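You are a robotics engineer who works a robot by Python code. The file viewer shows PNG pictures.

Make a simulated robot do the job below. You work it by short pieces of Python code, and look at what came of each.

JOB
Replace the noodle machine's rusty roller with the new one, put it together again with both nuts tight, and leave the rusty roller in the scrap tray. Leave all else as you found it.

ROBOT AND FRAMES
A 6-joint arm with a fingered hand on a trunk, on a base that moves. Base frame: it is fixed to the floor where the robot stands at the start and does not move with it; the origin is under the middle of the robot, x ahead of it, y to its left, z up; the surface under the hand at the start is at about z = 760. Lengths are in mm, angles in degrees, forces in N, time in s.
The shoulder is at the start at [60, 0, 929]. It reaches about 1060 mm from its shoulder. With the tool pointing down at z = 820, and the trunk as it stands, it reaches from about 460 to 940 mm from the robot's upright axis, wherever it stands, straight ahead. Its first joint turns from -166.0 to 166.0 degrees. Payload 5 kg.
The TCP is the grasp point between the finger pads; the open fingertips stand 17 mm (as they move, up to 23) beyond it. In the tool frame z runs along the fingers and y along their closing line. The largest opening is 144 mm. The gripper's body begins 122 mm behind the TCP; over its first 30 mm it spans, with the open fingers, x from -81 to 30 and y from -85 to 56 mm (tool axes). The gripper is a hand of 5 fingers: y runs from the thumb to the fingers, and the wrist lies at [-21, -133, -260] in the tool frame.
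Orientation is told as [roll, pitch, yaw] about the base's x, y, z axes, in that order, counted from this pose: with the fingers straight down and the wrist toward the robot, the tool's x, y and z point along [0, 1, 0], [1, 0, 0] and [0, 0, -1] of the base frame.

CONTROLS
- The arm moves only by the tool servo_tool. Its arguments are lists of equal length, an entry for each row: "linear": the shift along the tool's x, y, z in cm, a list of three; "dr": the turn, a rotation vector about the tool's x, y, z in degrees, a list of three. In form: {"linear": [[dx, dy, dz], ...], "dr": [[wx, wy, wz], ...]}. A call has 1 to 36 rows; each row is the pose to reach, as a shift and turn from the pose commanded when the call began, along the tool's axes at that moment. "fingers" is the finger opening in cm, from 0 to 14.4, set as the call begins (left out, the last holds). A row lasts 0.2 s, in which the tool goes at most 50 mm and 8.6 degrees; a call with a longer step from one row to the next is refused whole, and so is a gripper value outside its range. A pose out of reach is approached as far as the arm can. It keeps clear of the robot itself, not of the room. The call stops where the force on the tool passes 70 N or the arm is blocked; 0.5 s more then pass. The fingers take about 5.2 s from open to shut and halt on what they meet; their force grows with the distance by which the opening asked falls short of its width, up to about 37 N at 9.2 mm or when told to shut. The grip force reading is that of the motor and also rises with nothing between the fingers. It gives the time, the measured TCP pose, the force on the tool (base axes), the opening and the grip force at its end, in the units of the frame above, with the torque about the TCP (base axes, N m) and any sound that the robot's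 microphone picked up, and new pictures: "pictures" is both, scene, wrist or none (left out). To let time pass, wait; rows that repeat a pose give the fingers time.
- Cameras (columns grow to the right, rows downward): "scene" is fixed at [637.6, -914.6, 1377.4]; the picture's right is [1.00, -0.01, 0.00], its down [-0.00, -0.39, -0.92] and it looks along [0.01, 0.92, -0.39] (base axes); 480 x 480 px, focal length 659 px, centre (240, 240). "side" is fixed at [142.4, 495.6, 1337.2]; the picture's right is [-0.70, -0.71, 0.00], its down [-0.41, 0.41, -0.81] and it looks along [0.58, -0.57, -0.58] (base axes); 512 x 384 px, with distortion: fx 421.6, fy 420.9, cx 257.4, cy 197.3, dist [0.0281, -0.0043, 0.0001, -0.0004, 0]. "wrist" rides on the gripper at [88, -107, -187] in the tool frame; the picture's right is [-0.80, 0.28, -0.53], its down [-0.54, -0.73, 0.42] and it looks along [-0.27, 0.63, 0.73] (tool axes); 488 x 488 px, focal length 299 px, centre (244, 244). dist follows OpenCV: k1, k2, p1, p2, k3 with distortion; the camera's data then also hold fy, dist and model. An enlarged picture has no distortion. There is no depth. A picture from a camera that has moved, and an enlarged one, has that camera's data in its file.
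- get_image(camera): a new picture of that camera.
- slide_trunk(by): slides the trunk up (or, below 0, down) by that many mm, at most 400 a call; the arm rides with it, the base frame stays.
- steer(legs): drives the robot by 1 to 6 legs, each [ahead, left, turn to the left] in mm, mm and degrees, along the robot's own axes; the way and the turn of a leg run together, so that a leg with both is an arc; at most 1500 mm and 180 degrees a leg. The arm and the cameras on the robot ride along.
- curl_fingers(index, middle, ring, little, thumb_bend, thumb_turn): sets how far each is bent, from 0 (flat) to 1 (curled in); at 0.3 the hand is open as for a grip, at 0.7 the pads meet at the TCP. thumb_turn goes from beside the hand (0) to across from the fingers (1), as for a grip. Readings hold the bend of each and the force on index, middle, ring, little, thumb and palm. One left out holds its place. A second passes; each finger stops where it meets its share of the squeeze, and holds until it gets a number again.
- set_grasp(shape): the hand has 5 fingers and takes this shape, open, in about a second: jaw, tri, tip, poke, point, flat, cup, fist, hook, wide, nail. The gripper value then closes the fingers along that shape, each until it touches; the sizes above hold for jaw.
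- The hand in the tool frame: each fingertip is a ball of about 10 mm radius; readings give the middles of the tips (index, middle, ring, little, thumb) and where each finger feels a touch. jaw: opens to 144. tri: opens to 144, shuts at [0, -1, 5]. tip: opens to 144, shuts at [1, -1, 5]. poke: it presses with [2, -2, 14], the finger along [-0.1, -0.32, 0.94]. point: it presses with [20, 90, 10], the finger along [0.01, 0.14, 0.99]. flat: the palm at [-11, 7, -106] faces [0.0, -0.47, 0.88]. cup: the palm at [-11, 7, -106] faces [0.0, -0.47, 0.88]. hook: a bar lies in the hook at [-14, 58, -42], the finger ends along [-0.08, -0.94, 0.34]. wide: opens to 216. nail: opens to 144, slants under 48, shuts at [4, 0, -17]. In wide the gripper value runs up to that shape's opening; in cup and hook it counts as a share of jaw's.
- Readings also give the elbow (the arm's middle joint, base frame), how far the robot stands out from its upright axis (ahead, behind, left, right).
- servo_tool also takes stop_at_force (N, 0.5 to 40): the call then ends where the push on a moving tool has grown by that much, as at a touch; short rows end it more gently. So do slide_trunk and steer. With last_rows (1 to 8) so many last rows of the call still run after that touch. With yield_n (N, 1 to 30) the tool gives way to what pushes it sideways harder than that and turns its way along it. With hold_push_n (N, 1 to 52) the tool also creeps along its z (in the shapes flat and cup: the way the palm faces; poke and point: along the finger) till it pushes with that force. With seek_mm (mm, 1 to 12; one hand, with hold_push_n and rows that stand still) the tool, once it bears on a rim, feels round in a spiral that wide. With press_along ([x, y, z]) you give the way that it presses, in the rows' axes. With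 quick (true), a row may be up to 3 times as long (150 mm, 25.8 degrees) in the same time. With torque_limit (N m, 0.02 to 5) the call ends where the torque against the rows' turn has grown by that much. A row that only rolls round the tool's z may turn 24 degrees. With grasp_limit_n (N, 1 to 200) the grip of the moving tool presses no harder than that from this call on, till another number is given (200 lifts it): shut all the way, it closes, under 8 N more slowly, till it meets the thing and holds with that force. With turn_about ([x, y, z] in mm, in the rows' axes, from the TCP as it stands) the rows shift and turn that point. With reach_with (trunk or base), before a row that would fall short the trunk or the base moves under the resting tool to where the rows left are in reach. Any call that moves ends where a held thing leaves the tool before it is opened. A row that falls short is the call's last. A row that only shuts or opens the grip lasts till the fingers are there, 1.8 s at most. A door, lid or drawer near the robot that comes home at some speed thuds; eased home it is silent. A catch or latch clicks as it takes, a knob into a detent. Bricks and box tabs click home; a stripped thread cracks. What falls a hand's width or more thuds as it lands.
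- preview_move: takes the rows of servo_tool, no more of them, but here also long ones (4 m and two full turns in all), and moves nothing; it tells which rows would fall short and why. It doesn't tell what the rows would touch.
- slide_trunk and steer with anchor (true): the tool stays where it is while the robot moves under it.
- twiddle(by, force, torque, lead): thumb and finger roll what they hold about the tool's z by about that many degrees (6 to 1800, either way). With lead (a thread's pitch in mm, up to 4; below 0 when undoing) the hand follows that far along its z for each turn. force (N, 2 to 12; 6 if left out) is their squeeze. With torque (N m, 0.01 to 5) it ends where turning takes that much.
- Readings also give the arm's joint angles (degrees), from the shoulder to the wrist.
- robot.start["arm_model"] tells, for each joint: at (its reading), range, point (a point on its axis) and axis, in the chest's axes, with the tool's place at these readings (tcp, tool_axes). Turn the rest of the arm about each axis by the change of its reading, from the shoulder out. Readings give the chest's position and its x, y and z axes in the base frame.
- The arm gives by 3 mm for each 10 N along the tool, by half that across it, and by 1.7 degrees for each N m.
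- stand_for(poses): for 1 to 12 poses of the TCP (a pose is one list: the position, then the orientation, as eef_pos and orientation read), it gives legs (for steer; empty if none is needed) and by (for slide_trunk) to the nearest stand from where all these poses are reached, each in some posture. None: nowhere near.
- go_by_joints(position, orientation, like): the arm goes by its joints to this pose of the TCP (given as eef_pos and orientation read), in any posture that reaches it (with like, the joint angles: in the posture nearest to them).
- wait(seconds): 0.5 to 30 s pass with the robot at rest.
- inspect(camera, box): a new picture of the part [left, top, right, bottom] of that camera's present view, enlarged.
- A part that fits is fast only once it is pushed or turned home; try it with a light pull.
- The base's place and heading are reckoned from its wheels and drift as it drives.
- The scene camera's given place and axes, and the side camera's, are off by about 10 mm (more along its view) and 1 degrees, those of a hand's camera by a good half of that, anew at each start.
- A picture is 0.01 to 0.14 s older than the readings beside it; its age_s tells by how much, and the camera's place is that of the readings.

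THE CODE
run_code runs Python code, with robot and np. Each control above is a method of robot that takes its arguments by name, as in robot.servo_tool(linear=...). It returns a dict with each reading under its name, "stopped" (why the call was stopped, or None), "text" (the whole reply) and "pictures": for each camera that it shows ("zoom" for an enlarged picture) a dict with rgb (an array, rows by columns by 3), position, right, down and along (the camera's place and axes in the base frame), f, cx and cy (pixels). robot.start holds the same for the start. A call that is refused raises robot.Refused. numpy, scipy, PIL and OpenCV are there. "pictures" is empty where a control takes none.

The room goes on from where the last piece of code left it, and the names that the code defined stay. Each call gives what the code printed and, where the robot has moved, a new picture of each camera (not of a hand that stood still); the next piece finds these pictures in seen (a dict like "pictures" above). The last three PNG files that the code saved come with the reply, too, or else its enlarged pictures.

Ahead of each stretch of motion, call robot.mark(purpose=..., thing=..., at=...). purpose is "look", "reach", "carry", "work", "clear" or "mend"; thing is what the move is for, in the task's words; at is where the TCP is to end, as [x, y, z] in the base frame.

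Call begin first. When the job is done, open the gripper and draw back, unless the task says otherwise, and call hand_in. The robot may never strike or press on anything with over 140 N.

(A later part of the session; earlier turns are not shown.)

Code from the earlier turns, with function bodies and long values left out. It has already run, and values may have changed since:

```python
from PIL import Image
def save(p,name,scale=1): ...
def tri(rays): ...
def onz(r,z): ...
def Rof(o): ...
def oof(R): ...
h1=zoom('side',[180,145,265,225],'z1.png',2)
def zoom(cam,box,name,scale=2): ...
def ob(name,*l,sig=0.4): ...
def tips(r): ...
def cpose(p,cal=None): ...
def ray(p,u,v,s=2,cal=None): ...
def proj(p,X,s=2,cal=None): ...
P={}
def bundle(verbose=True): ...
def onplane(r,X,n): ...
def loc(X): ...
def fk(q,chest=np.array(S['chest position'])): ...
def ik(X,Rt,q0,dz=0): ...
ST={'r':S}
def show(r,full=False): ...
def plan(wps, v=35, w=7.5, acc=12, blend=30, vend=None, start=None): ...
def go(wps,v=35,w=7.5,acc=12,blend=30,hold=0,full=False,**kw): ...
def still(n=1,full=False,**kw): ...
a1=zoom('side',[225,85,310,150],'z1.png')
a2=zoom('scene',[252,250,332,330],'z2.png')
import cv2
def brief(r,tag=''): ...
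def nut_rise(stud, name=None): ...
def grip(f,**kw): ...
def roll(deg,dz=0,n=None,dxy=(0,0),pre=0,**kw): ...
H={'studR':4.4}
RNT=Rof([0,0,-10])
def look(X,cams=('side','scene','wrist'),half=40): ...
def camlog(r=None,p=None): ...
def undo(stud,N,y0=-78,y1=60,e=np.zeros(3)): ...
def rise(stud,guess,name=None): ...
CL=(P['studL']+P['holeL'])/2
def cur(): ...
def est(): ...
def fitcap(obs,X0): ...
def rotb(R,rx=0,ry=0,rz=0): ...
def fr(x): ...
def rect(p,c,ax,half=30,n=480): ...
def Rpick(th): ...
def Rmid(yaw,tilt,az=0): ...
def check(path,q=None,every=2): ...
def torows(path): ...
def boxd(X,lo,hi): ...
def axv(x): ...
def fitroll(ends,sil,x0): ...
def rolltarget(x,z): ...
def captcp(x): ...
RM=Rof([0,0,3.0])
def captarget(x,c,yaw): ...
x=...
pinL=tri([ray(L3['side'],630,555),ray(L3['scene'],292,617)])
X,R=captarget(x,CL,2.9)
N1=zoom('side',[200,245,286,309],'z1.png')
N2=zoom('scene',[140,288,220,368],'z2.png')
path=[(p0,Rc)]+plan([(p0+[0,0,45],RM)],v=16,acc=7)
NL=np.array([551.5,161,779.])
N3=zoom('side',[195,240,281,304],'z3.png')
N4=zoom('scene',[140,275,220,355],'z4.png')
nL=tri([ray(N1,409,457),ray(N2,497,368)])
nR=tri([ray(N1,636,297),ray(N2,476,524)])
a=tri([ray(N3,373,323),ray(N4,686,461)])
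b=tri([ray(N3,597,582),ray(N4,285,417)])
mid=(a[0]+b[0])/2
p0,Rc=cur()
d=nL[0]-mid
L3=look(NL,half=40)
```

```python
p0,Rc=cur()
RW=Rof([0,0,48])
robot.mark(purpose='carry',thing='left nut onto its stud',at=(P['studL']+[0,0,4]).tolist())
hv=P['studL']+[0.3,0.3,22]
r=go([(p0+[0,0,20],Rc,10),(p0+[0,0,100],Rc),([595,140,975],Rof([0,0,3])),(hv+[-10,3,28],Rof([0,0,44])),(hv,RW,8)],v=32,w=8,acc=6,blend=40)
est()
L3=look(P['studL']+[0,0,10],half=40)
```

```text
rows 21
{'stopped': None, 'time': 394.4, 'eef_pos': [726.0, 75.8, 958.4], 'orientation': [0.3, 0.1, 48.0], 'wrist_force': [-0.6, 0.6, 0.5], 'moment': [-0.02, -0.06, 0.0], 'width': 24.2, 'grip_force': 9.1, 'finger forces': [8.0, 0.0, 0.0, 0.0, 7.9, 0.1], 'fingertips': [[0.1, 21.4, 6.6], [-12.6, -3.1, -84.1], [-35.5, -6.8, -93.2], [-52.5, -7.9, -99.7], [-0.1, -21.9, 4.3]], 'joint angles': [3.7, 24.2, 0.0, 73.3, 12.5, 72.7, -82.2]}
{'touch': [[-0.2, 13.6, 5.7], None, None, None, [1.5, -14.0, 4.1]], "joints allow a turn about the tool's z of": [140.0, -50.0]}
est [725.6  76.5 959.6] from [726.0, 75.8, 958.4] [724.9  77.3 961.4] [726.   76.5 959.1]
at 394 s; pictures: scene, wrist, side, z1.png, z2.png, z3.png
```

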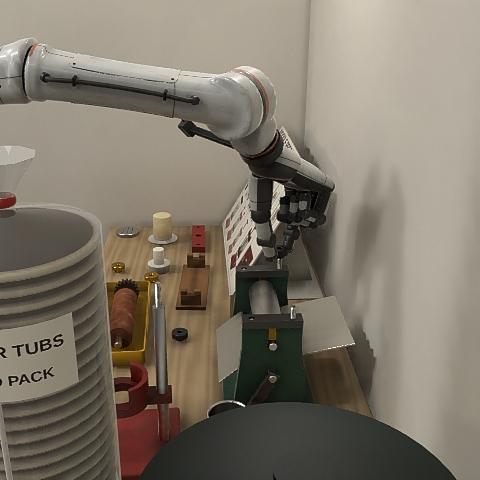

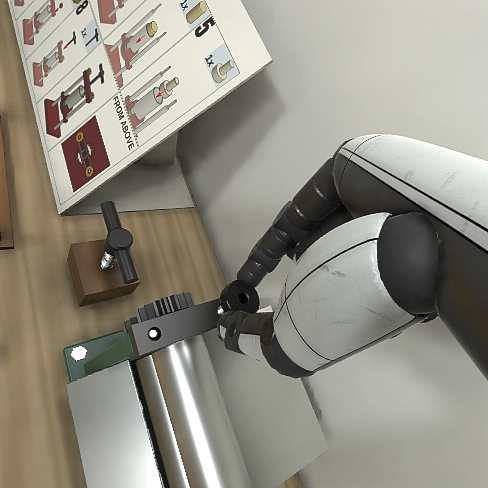

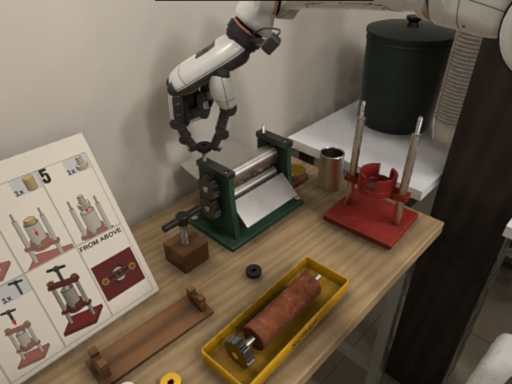

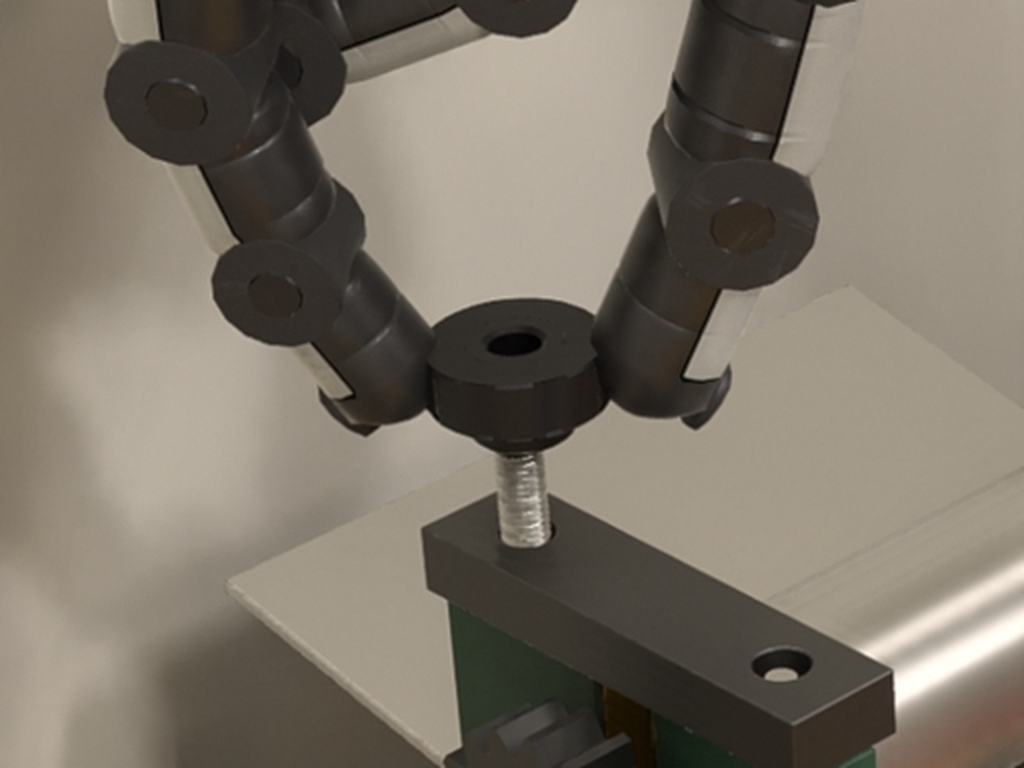

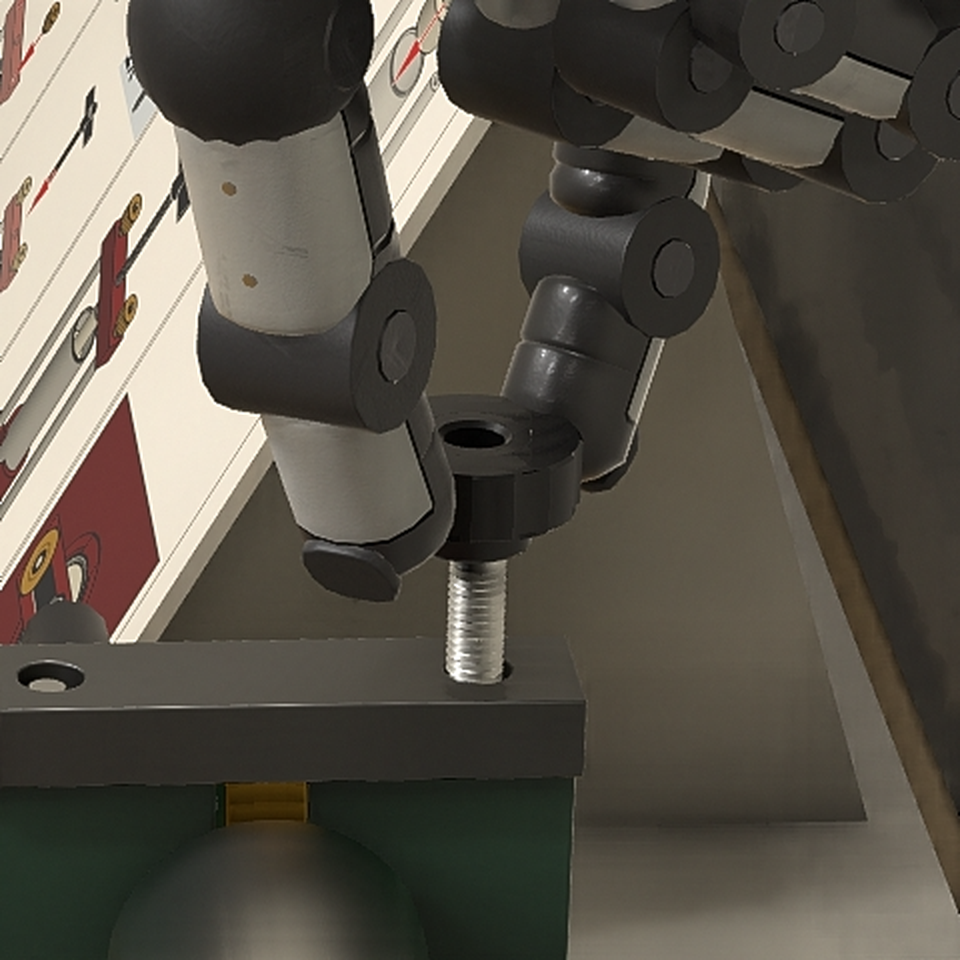

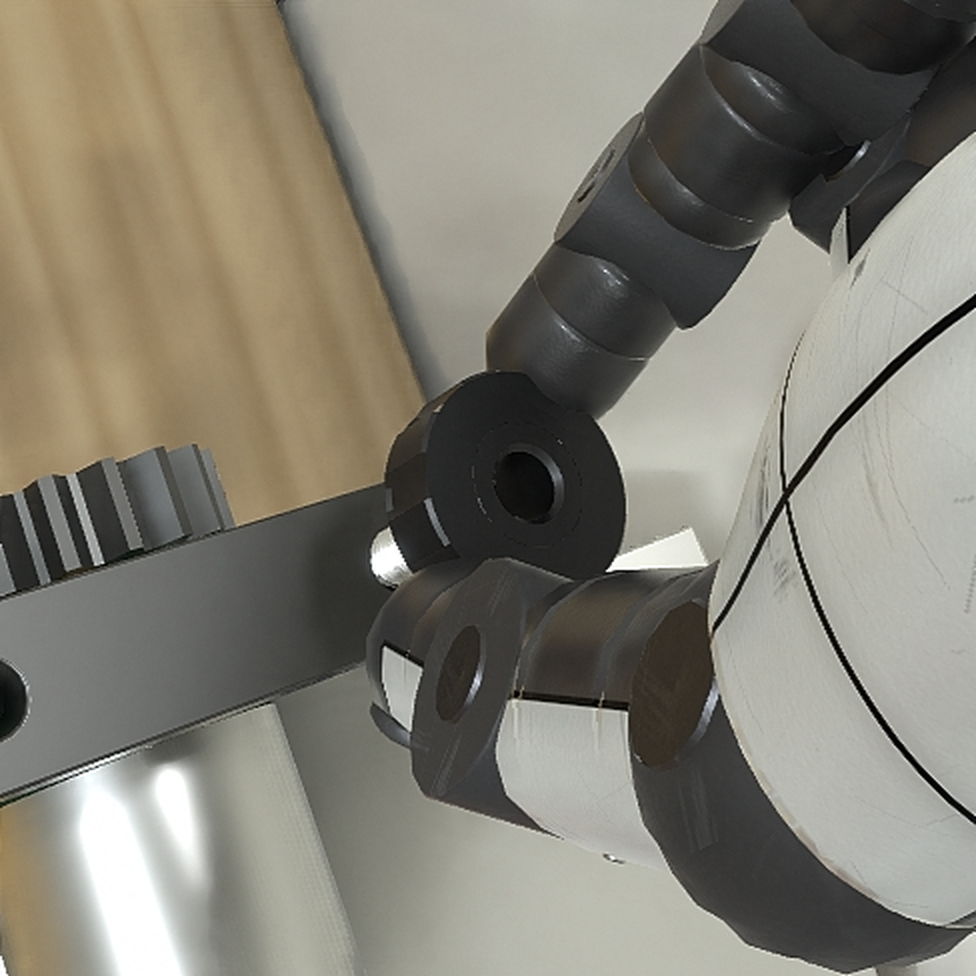

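```python
n=tri([ray(L3['side'],514,341),ray(L3['scene'],475,434)]); print(n,P['studL'])
d=P['studL']+[0.05,-0.1,0]-n[0]; d[2]=0
p0,Rc=cur()
dz=(923.3+15.4+5.0)-n[0][2]
r=go([(p0+d+[0,0,-1.0],Rc,1),(p0+d+[0,0,dz-2.5],Rc,2)],v=2,acc=2,blend=0.5,stop_at_force=2.5)
est()
L3=look(P['studL']+[0,0,4],half=40,cams=('side','scene'))
print(rise('studL',5.5))
```

```text
(array([724.5,  77.7, 958.8]), [0.0, 0.0]) [725.5  78.1 941.1]
rows 11
{'stopped': "stopped in row 11: the force on the tool changed by as much as was asked; the commanded pose now lies on the row's line, as far along as the tool got", 'time': 397.4, 'eef_pos': [727.0, 77.9, 944.0], 'orientation': [0.4, -0.1, 48.1], 'wrist_force': [-1.0, -0.3, 0.7], 'moment': [0.01, -0.01, 0.0], 'width': 23.8, 'grip_force': 9.2, 'finger forces': [8.3, 0.1, 0.0, 0.1, 8.3, 0.0], 'fingertips': [[0.2, 20.8, 4.7], [-12.6, -3.1, -84.1], [-35.5, -6.8, -93.2], [-52.5, -7.9, -99.7], [0.2, -23.3, 4.4]], 'joint angles': [3.6, 24.7, 0.0, 74.6, 13.6, 71.0, -82.8]}
{'touch': [[0.2, 13.9, 5.4], None, None, None, [1.2, -13.5, 3.5]], "joints allow a turn about the tool's z of": [150.0, -50.0], 'stopped in row 11': "the force on the tool changed by as much as was asked; the commanded pose now lies on the row's line, as far along as the tool got"}
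est [727.4  77.7 945.2] from [727.0, 77.9, 944.0] [726.2  78.4 946.7] [729.2  76.9 945. ]
5.58
at 397 s; pictures: scene, wrist, side, z1.png, z2.png
```

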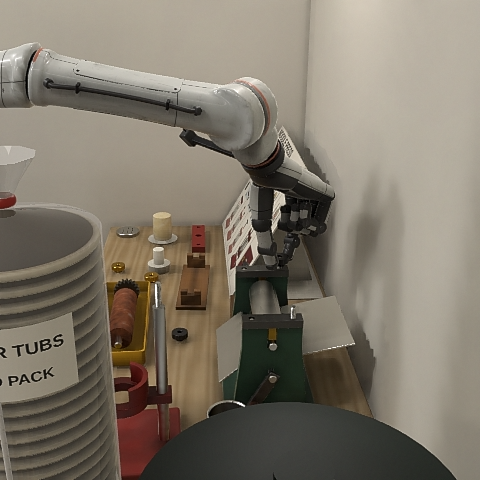

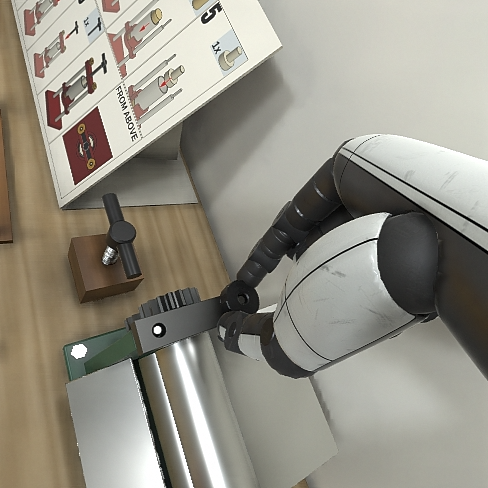

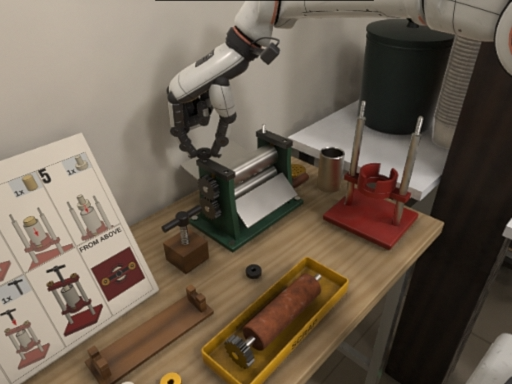

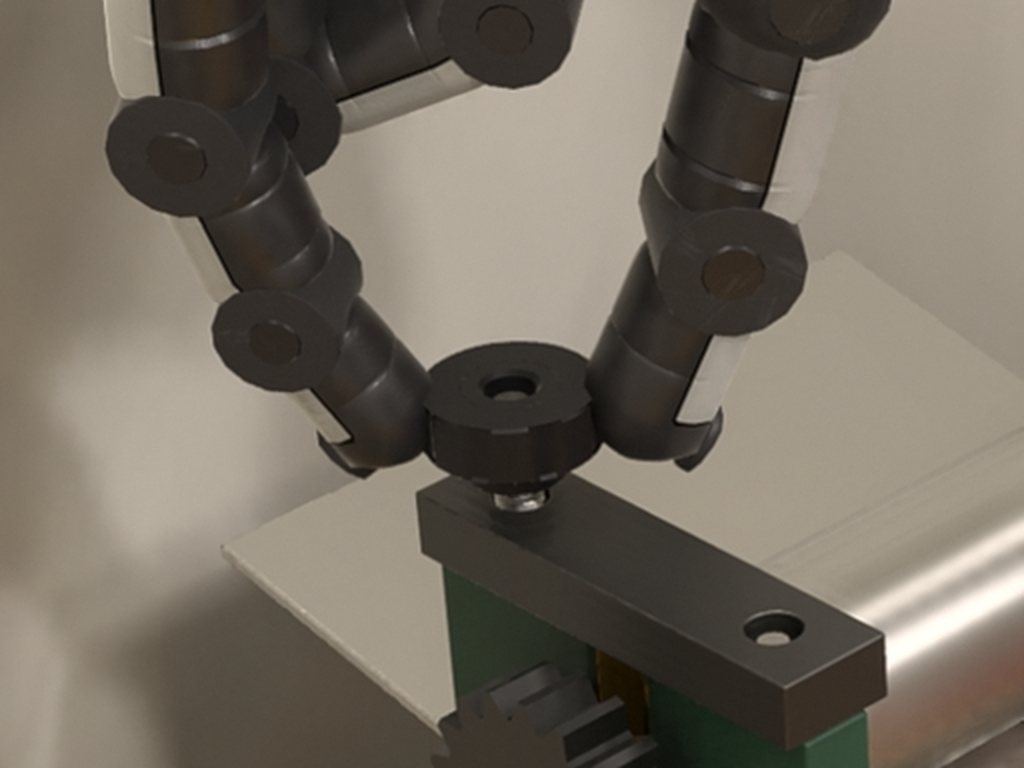

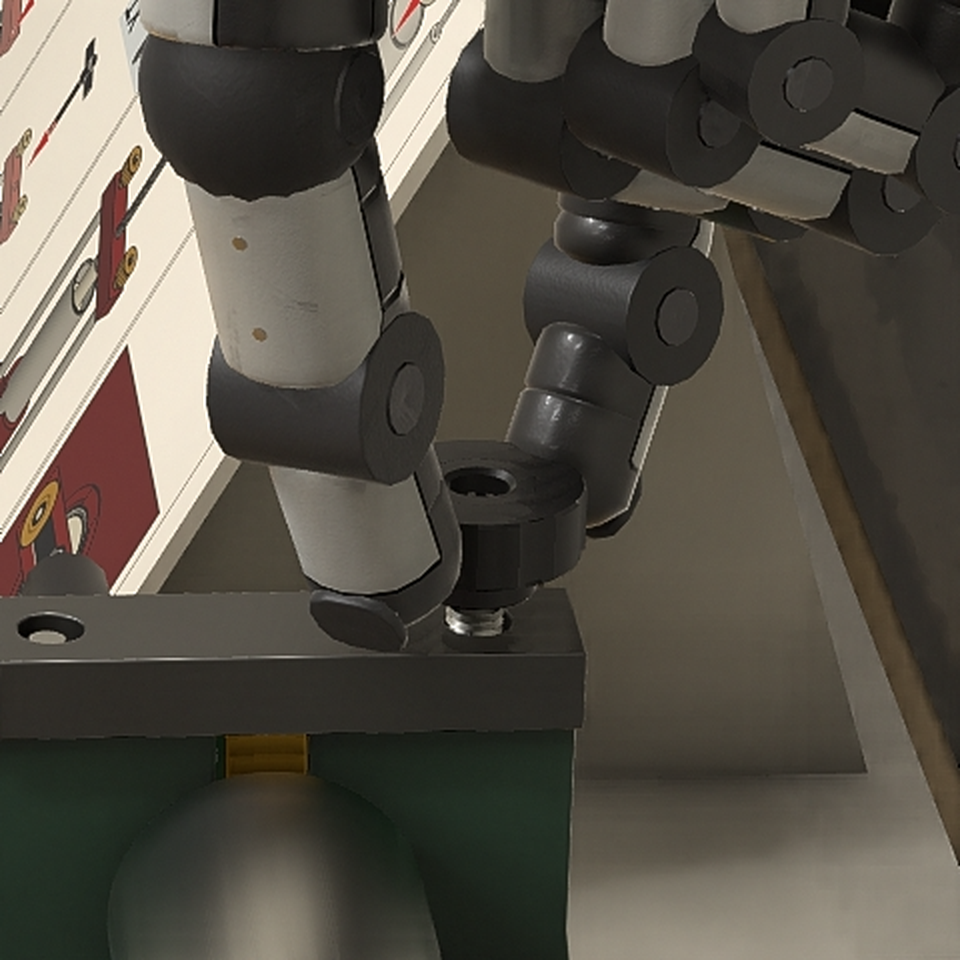

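```python
H['studL']=5.58
robot.mark(purpose='work',thing='left nut: screw on and tighten',at=P['studL'].tolist())
brief(roll(-78-ST['r']['orientation'][2],-1.0,n=11,dxy=(-0.5,0.2),torque_limit=0.15),'turn')
def doup(stud,N,e=np.zeros(3),off=np.zeros(3),y0=60,y1=-78):
    for i in range(N):
        h=H[stud]
        r=roll(y0-ST['r']['orientation'][2],e[2],dxy=e[:2],pre=1,fingers=3.8); brief(r,'back')
        H[stud]=rise(stud,h-0.8,'z1.png')
        pm=(2*cur()[0]+camlog()[0])/3
        print('   rise',H[stud],round(H[stud]-h,2),pm)
        e=0.4*(P[stud]+off+[0,0,max(0.9,-1.7+H[stud])]-pm)
        if r['stopped'] or np.linalg.norm(r['wrist_force'])>5 or not -0.9<H[stud]-h<-0.15 or H[stud]<1.15: return e,'open'
        dz=-0.48 if H[stud]>2.8 else -0.15
        r=roll(y1-ST['r']['orientation'][2],dz,pre=1,n=10,fingers=2.2,grasp_limit_n=8,torque_limit=0.15); brief(r,'turn')
        if r['stopped'] or np.linalg.norm(r['wrist_force'])>8: return e,'shut'
    return e,'shut'
if not ST['r']['stopped']:
    e,state=doup('studL',3,e=np.array([0,0,0.3]),off=np.array([0.8,-0.3,0])); print(e,state)
```

```text
turn None t 400.2 [726.9, 78.4, 943.7] [0.2, 0.0, -78.2] F [-2.8, -1.4, 0.3] M [-0.05, 0.0, 0.02] w 23.7 ff 8.7 8.1 {}
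back None t 403.9 [727.1, 78.6, 944.2] [0.0, 0.0, 60.1] F [-0.8, 0.0, 0.4] M [0.01, -0.01, 0.01] w 37.7 ff 0.0 0.0 {}
   rise 5.2 -0.38 [726.8  78.2 945.1]
turn None t 407.6 [727.4, 78.0, 944.5] [0.1, 0.4, -78.3] F [-0.7, 0.2, 0.6] M [-0.05, -0.02, 0.03] w 23.7 ff 4.8 4.2 {}
back None t 411.2 [727.4, 78.0, 944.0] [0.0, 0.0, 60.3] F [0.1, -0.2, 0.3] M [0.01, -0.01, -0.02] w 37.2 ff 0.1 0.0 {}
   rise 4.68 -0.52 [727.5  77.4 944. ]
turn None t 414.8 [726.5, 76.9, 941.6] [0.1, 0.4, -78.1] F [-2.6, -1.8, 0.0] M [-0.01, 0.0, 0.02] w 25.1 ff 6.7 5.7 {}
back None t 418.7 [726.7, 75.8, 941.5] [0.2, 0.0, 60.2] F [0.3, -0.5, -0.7] M [0.03, 0.0, 0.01] w 39.5 ff 0.0 0.1 {}
   rise 4.23 -0.45 [727.   76.8 943.5]
turn None t 422.4 [727.4, 79.1, 942.4] [0.0, 0.4, -78.3] F [0.9, -1.8, 0.5] M [-0.02, 0.01, 0.03] w 24.0 ff 8.0 6.9 {}
[-0.3  0.4  0.1] shut
at 422 s; pictures: scene, wrist, side, z1.png
```

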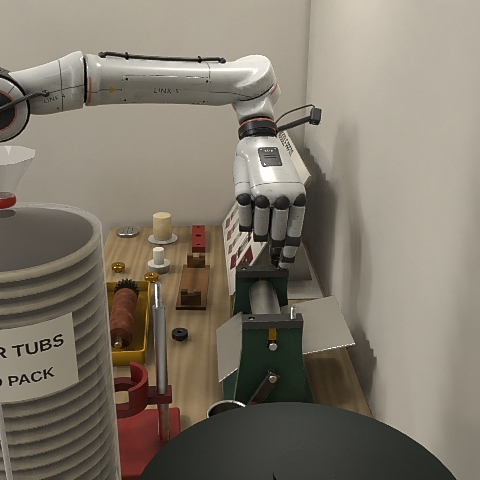

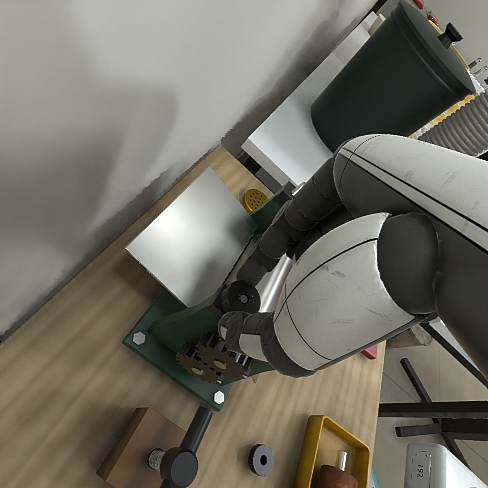

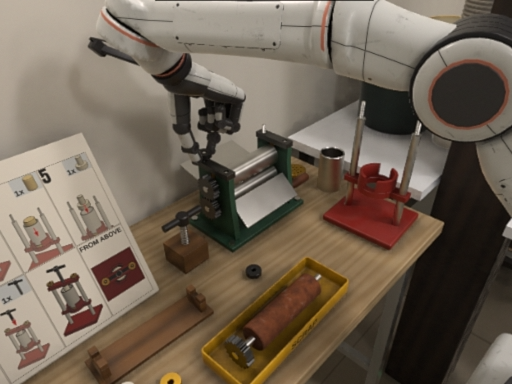

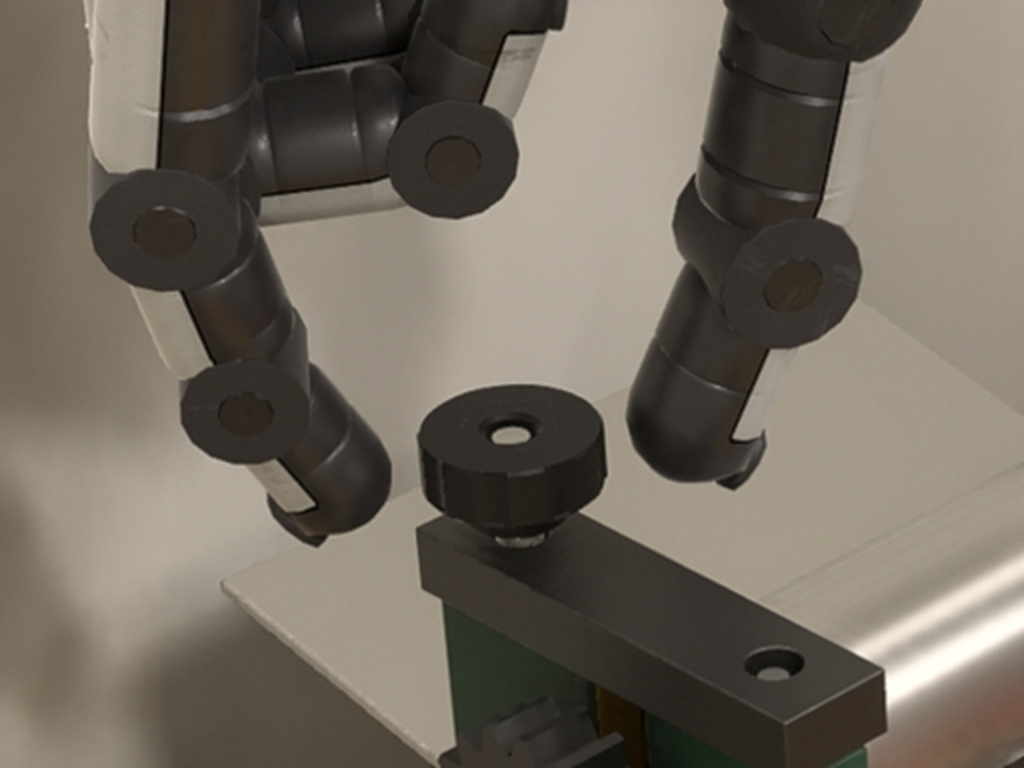

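```python
e,state=doup('studL',9,e=e,off=np.array([0.7,-0.7,0])); print(e,state)
# the same measure on the start pictures, as the seated reference
def rise_in(p,stud,guess):
    g=np.asarray(p['rgb']).astype('float32').mean(2)
    o,_=cpose(p); d=P[stud]-o; d[2]=0; d/=np.linalg.norm(d)
    hs=np.arange(-2,30,0.05)
    uv=(np.array([proj(p,P[stud]+d*14.5+[0,0,-2.6+h],1) for h in hs])-0.5).astype('float32')
    val=cv2.remap(g,uv[:,0][None],uv[:,1][None],cv2.INTER_LINEAR)[0]
    dv=np.convolve(np.gradient(val),np.ones(7)/7,'same'); m=(hs>guess-2.5)&(hs<guess+5)
    h=hs[m][np.argmax(dv[m])]; m=np.abs(hs-h)<0.9; w=np.clip(dv[m],0,None)
    return round(float((hs[m]*w).sum()/w.sum()),2)
print('seated',rise_in(h1,'studL',0.6),rise_in(a1,'studR',0.6))
```

```text
back None t 426.2 [727.3, 77.8, 943.7] [0.2, -0.1, 60.3] F [1.1, 0.8, 0.0] M [0.02, 0.0, 0.05] w 37.3 ff 0.0 0.0 {}
   rise 3.75 -0.48 [726.5  78.9 944. ]
turn None t 429.8 [727.2, 78.3, 941.6] [0.0, 0.5, -78.1] F [1.6, -1.4, 0.4] M [-0.04, -0.01, 0.02] w 24.7 ff 7.8 6.0 {}
back None t 433.5 [725.9, 77.5, 942.6] [0.0, 0.0, 60.2] F [-0.5, 0.1, -0.2] M [-0.02, -0.01, -0.03] w 39.4 ff 0.0 0.1 {}
   rise 3.25 -0.5 [726.5  77.3 943.1]
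turn None t 437.0 [726.8, 78.8, 942.5] [0.3, 0.5, -78.4] F [-0.6, -2.1, 1.1] M [-0.02, -0.01, 0.04] w 24.4 ff 7.4 5.2 {}
back None t 440.7 [725.8, 79.8, 941.6] [0.0, 0.0, 60.3] F [0.4, -0.4, -0.3] M [0.0, -0.02, 0.01] w 39.8 ff 0.0 0.0 {}
   rise 2.82 -0.43 [726.2  79.4 942.1]
turn None t 444.5 [727.8, 76.5, 940.0] [0.4, 0.3, -78.4] F [3.5, -0.8, 1.4] M [-0.02, -0.05, 0.06] w 24.5 ff 7.5 6.5 {}
back None t 448.4 [724.9, 75.8, 940.7] [0.2, 0.2, 60.4] F [0.3, -0.8, -0.3] M [-0.01, 0.01, -0.01] w 39.6 ff 0.0 0.0 {}
   rise 2.3 -0.52 [724.7  76.1 941.4]
turn None t 451.8 [726.3, 77.2, 940.3] [0.2, 0.0, -78.2] F [0.8, 1.6, 0.3] M [0.01, -0.02, 0.01] w 26.2 ff 5.6 6.9 {}
back None t 455.5 [727.0, 77.5, 941.7] [0.2, 0.0, 60.0] F [0.6, -0.4, 0.9] M [-0.03, -0.04, 0.04] w 39.0 ff 0.1 0.0 {}
   rise 1.86 -0.44 [726.2  77.1 942.9]
turn None t 459.3 [726.1, 77.2, 940.7] [0.2, 0.5, -78.0] F [0.4, -1.4, 1.8] M [-0.05, 0.0, 0.05] w 23.2 ff 4.1 3.2 {}
back None t 463.1 [726.8, 77.9, 941.1] [0.1, 0.0, 59.9] F [-0.4, 0.2, -0.2] M [-0.01, 0.01, -0.01] w 38.1 ff 0.0 0.1 {}
   rise 1.35 -0.51 [726.9  77.4 940.9]
turn None t 466.5 [726.8, 77.0, 939.9] [-0.1, 0.3, -77.7] F [0.0, -1.5, -0.9] M [-0.01, -0.01, 0.02] w 26.3 ff 7.2 5.5 {}
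back None t 470.4 [726.7, 77.5, 941.4] [0.2, -0.1, 59.6] F [-0.4, 0.9, -0.2] M [0.0, 0.03, 0.04] w 36.7 ff 0.0 0.1 {}
   rise 0.9 -0.45 [726.   77.7 942. ]
[ 0.1 -0.1  0. ] open
seated 0.75 0.9
at 470 s; pictures: scene, wrist, side, z1.png
```

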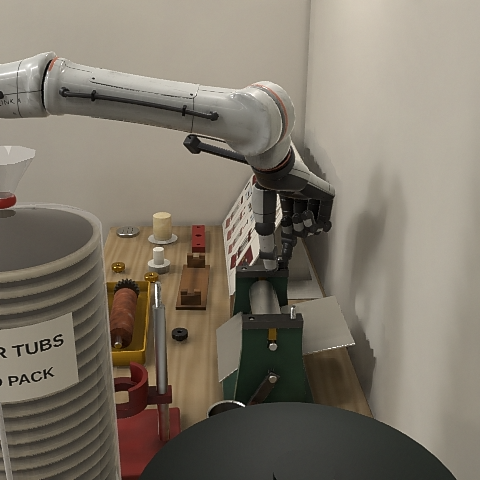

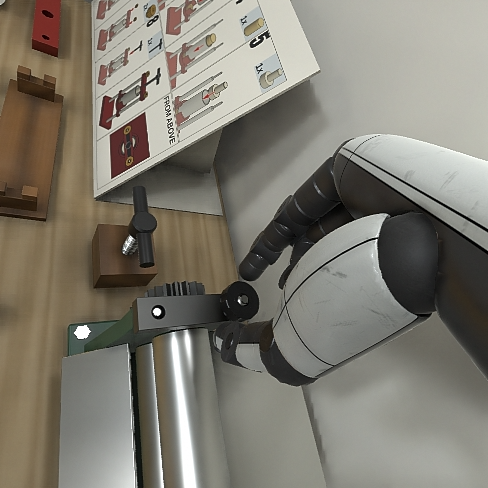

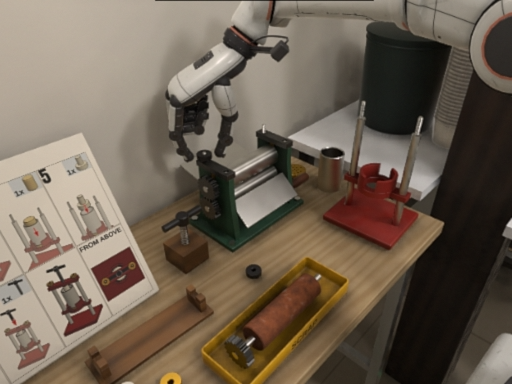

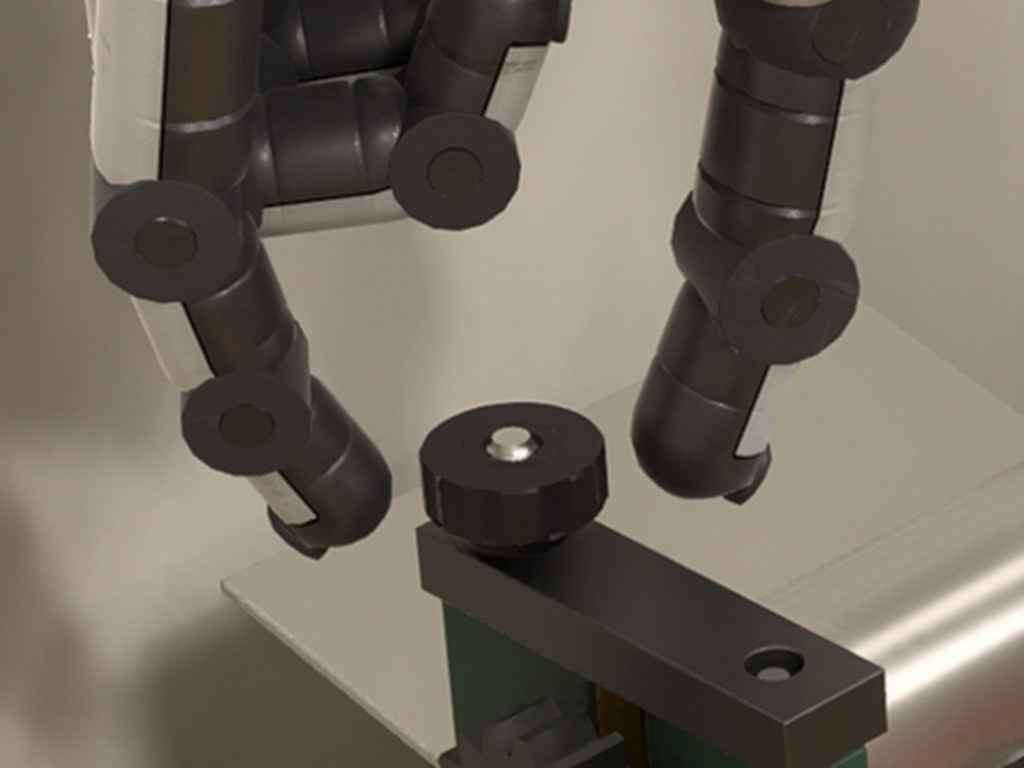

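```python
def slowroll(deg,step,pre=0,**kw):
    n=int(np.ceil(abs(deg)/step)); s=np.r_[np.zeros(pre),np.arange(1,n+1)/n]
    return robot.servo_tool(linear=[[0,0,0]]*len(s),dr=[[0,0,-deg*x] for x in s],**kw)
r=show(slowroll(-136,6,pre=1,fingers=0,grasp_limit_n=26,torque_limit=0.35))
L3=look(P['studL']+[0,0,-5],half=40)
```

```text
{'stopped': None, 'time': 476.4, 'eef_pos': [726.0, 76.9, 939.2], 'orientation': [-0.1, 0.2, -76.2], 'wrist_force': [4.4, -0.3, 0.2], 'moment': [-0.02, -0.07, 0.08], 'width': 22.0, 'grip_force': 26.4, 'finger forces': [26.3, 0.1, 0.1, 0.0, 25.5, 0.0], 'fingertips': [[1.5, 21.3, 5.4], [-13.0, -3.6, -83.1], [-34.4, -5.4, -94.0], [-52.2, -8.8, -99.8], [0.7, -21.5, 3.7]], 'joint angles': [-18.1, 34.2, 0.0, 60.8, -70.8, 107.2, 62.3]}
{'touch': [[2.2, 14.4, 6.4], None, None, None, [0.5, -13.7, 4.0]], "joints allow a turn about the tool's z of": [20.0, -180.0]}
at 476 s; pictures: scene, wrist, side, z1.png, z2.png, z3.png
```

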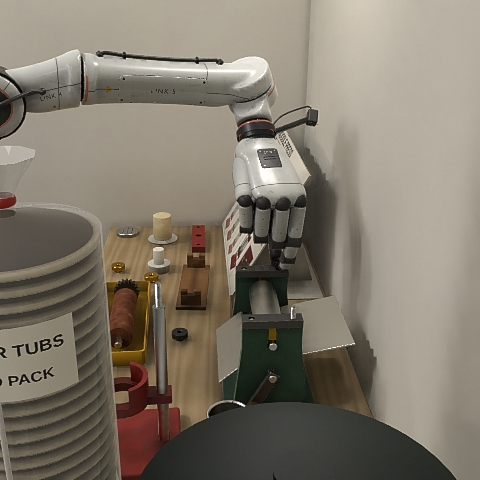

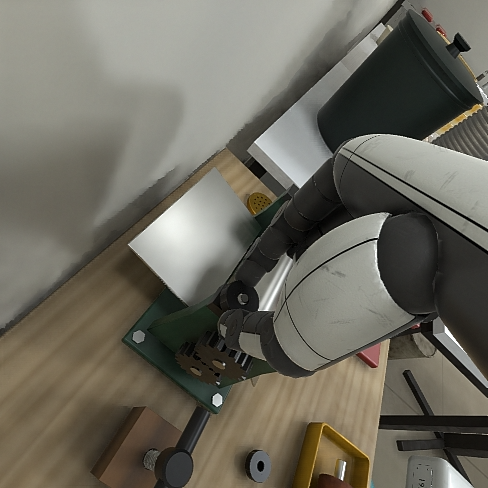

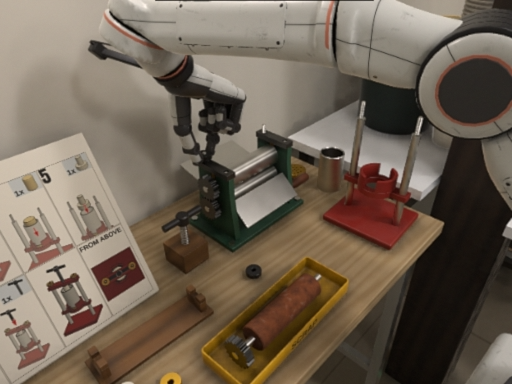

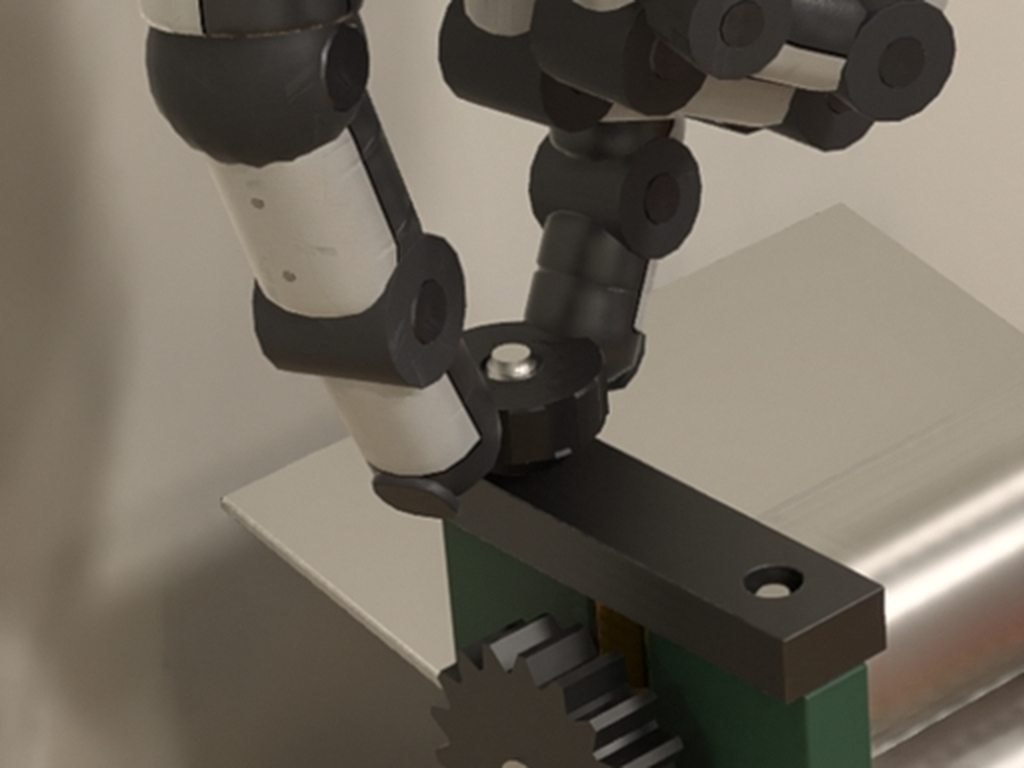

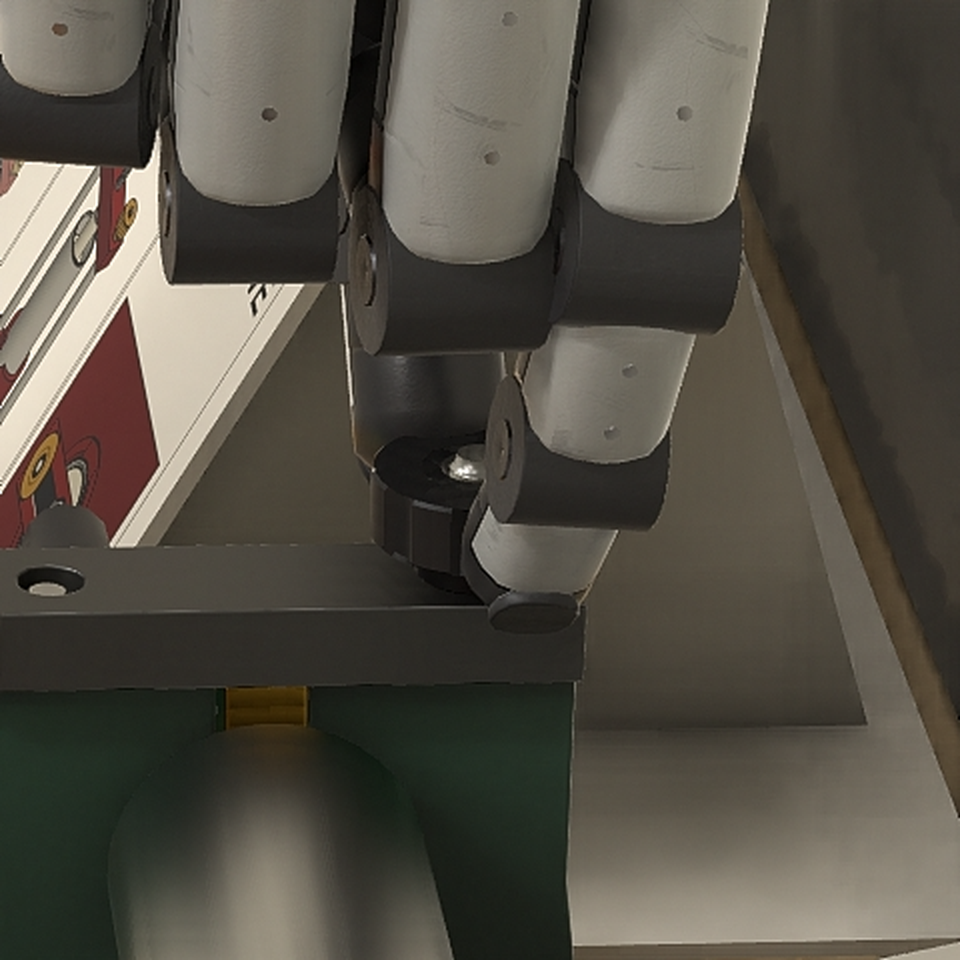

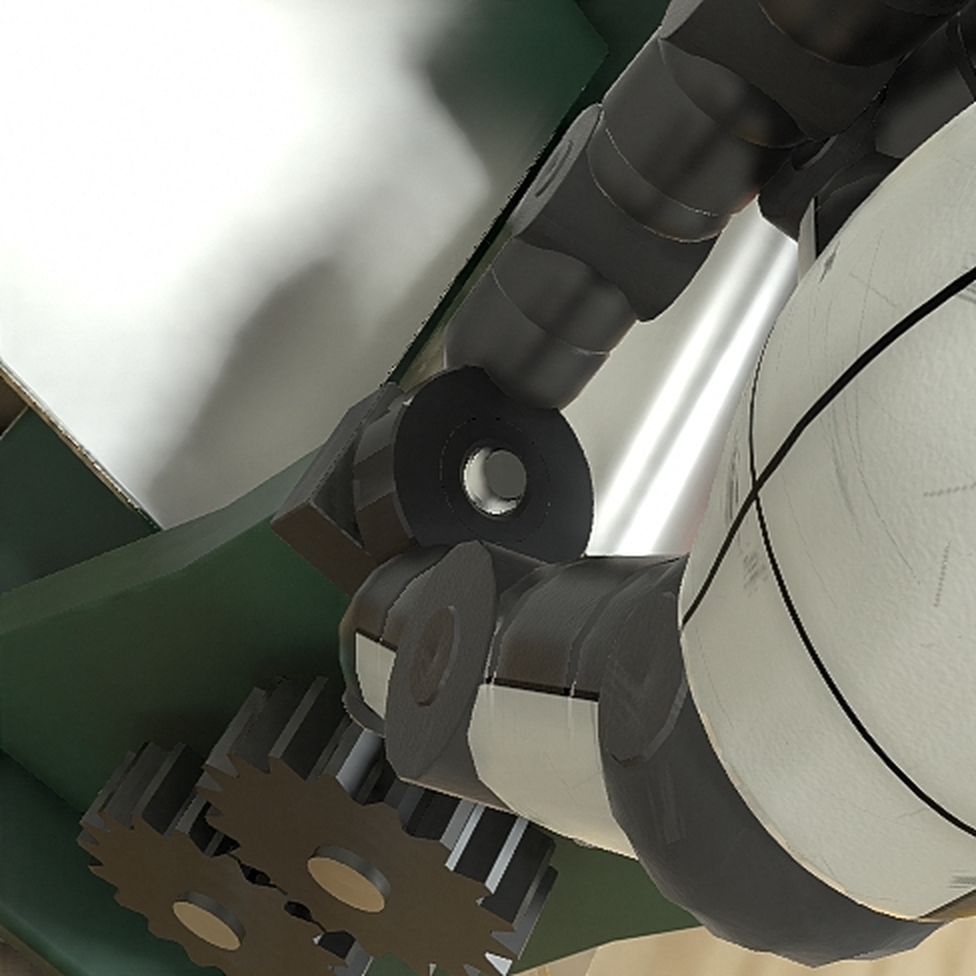

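```python
print('rise',rise('studL',0.3))
brief(roll(106,1.0,dxy=(0.4,0),pre=1,fingers=3.8),'back')
print('rise',rise('studL',0.3))
r=show(slowroll(-104,5,pre=1,fingers=0,grasp_limit_n=26,torque_limit=0.35))
print('rise',rise('studL',0.3))
L3=look(P['studL']+[0,0,-5],half=40)
```

```text
rise 0.48
back None t 480.5 [727.3, 79.5, 943.9] [0.2, 0.0, 30.2] F [0.0, 0.9, 0.0] M [0.04, 0.05, -0.02] w 37.5 ff 0.1 0.0 {}
rise 0.51
{'stopped': 'stopped in row 14: the torque grew by the amount asked; the commanded pose is now the measured one', 'time': 484.9, 'eef_pos': [727.0, 76.5, 941.8], 'orientation': [0.2, 0.2, -27.9], 'wrist_force': [1.4, 0.6, -0.4], 'moment': [0.05, -0.01, 0.34], 'width': 20.2, 'grip_force': 26.2, 'finger forces': [28.0, 0.1, 0.0, 0.0, 27.0, 0.0], 'fingertips': [[0.9, 19.5, 6.6], [-11.8, -3.2, -83.7], [-36.2, -7.1, -92.3], [-51.5, -8.4, -99.8], [-3.7, -23.4, 3.2]], 'joint angles': [-12.4, 17.3, 0.0, 85.3, -45.9, 60.3, 37.6]}
{'touch': [[-1.0, 12.9, 6.3], None, None, None, [-1.7, -14.2, 3.8]], "joints allow a turn about the tool's z of": [70.0, -130.0], 'stopped in row 14': 'the torque grew by the amount asked; the commanded pose is now the measured one'}
rise 2.87
at 485 s; pictures: scene, wrist, side, z1.png, z2.png, z3.png
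```

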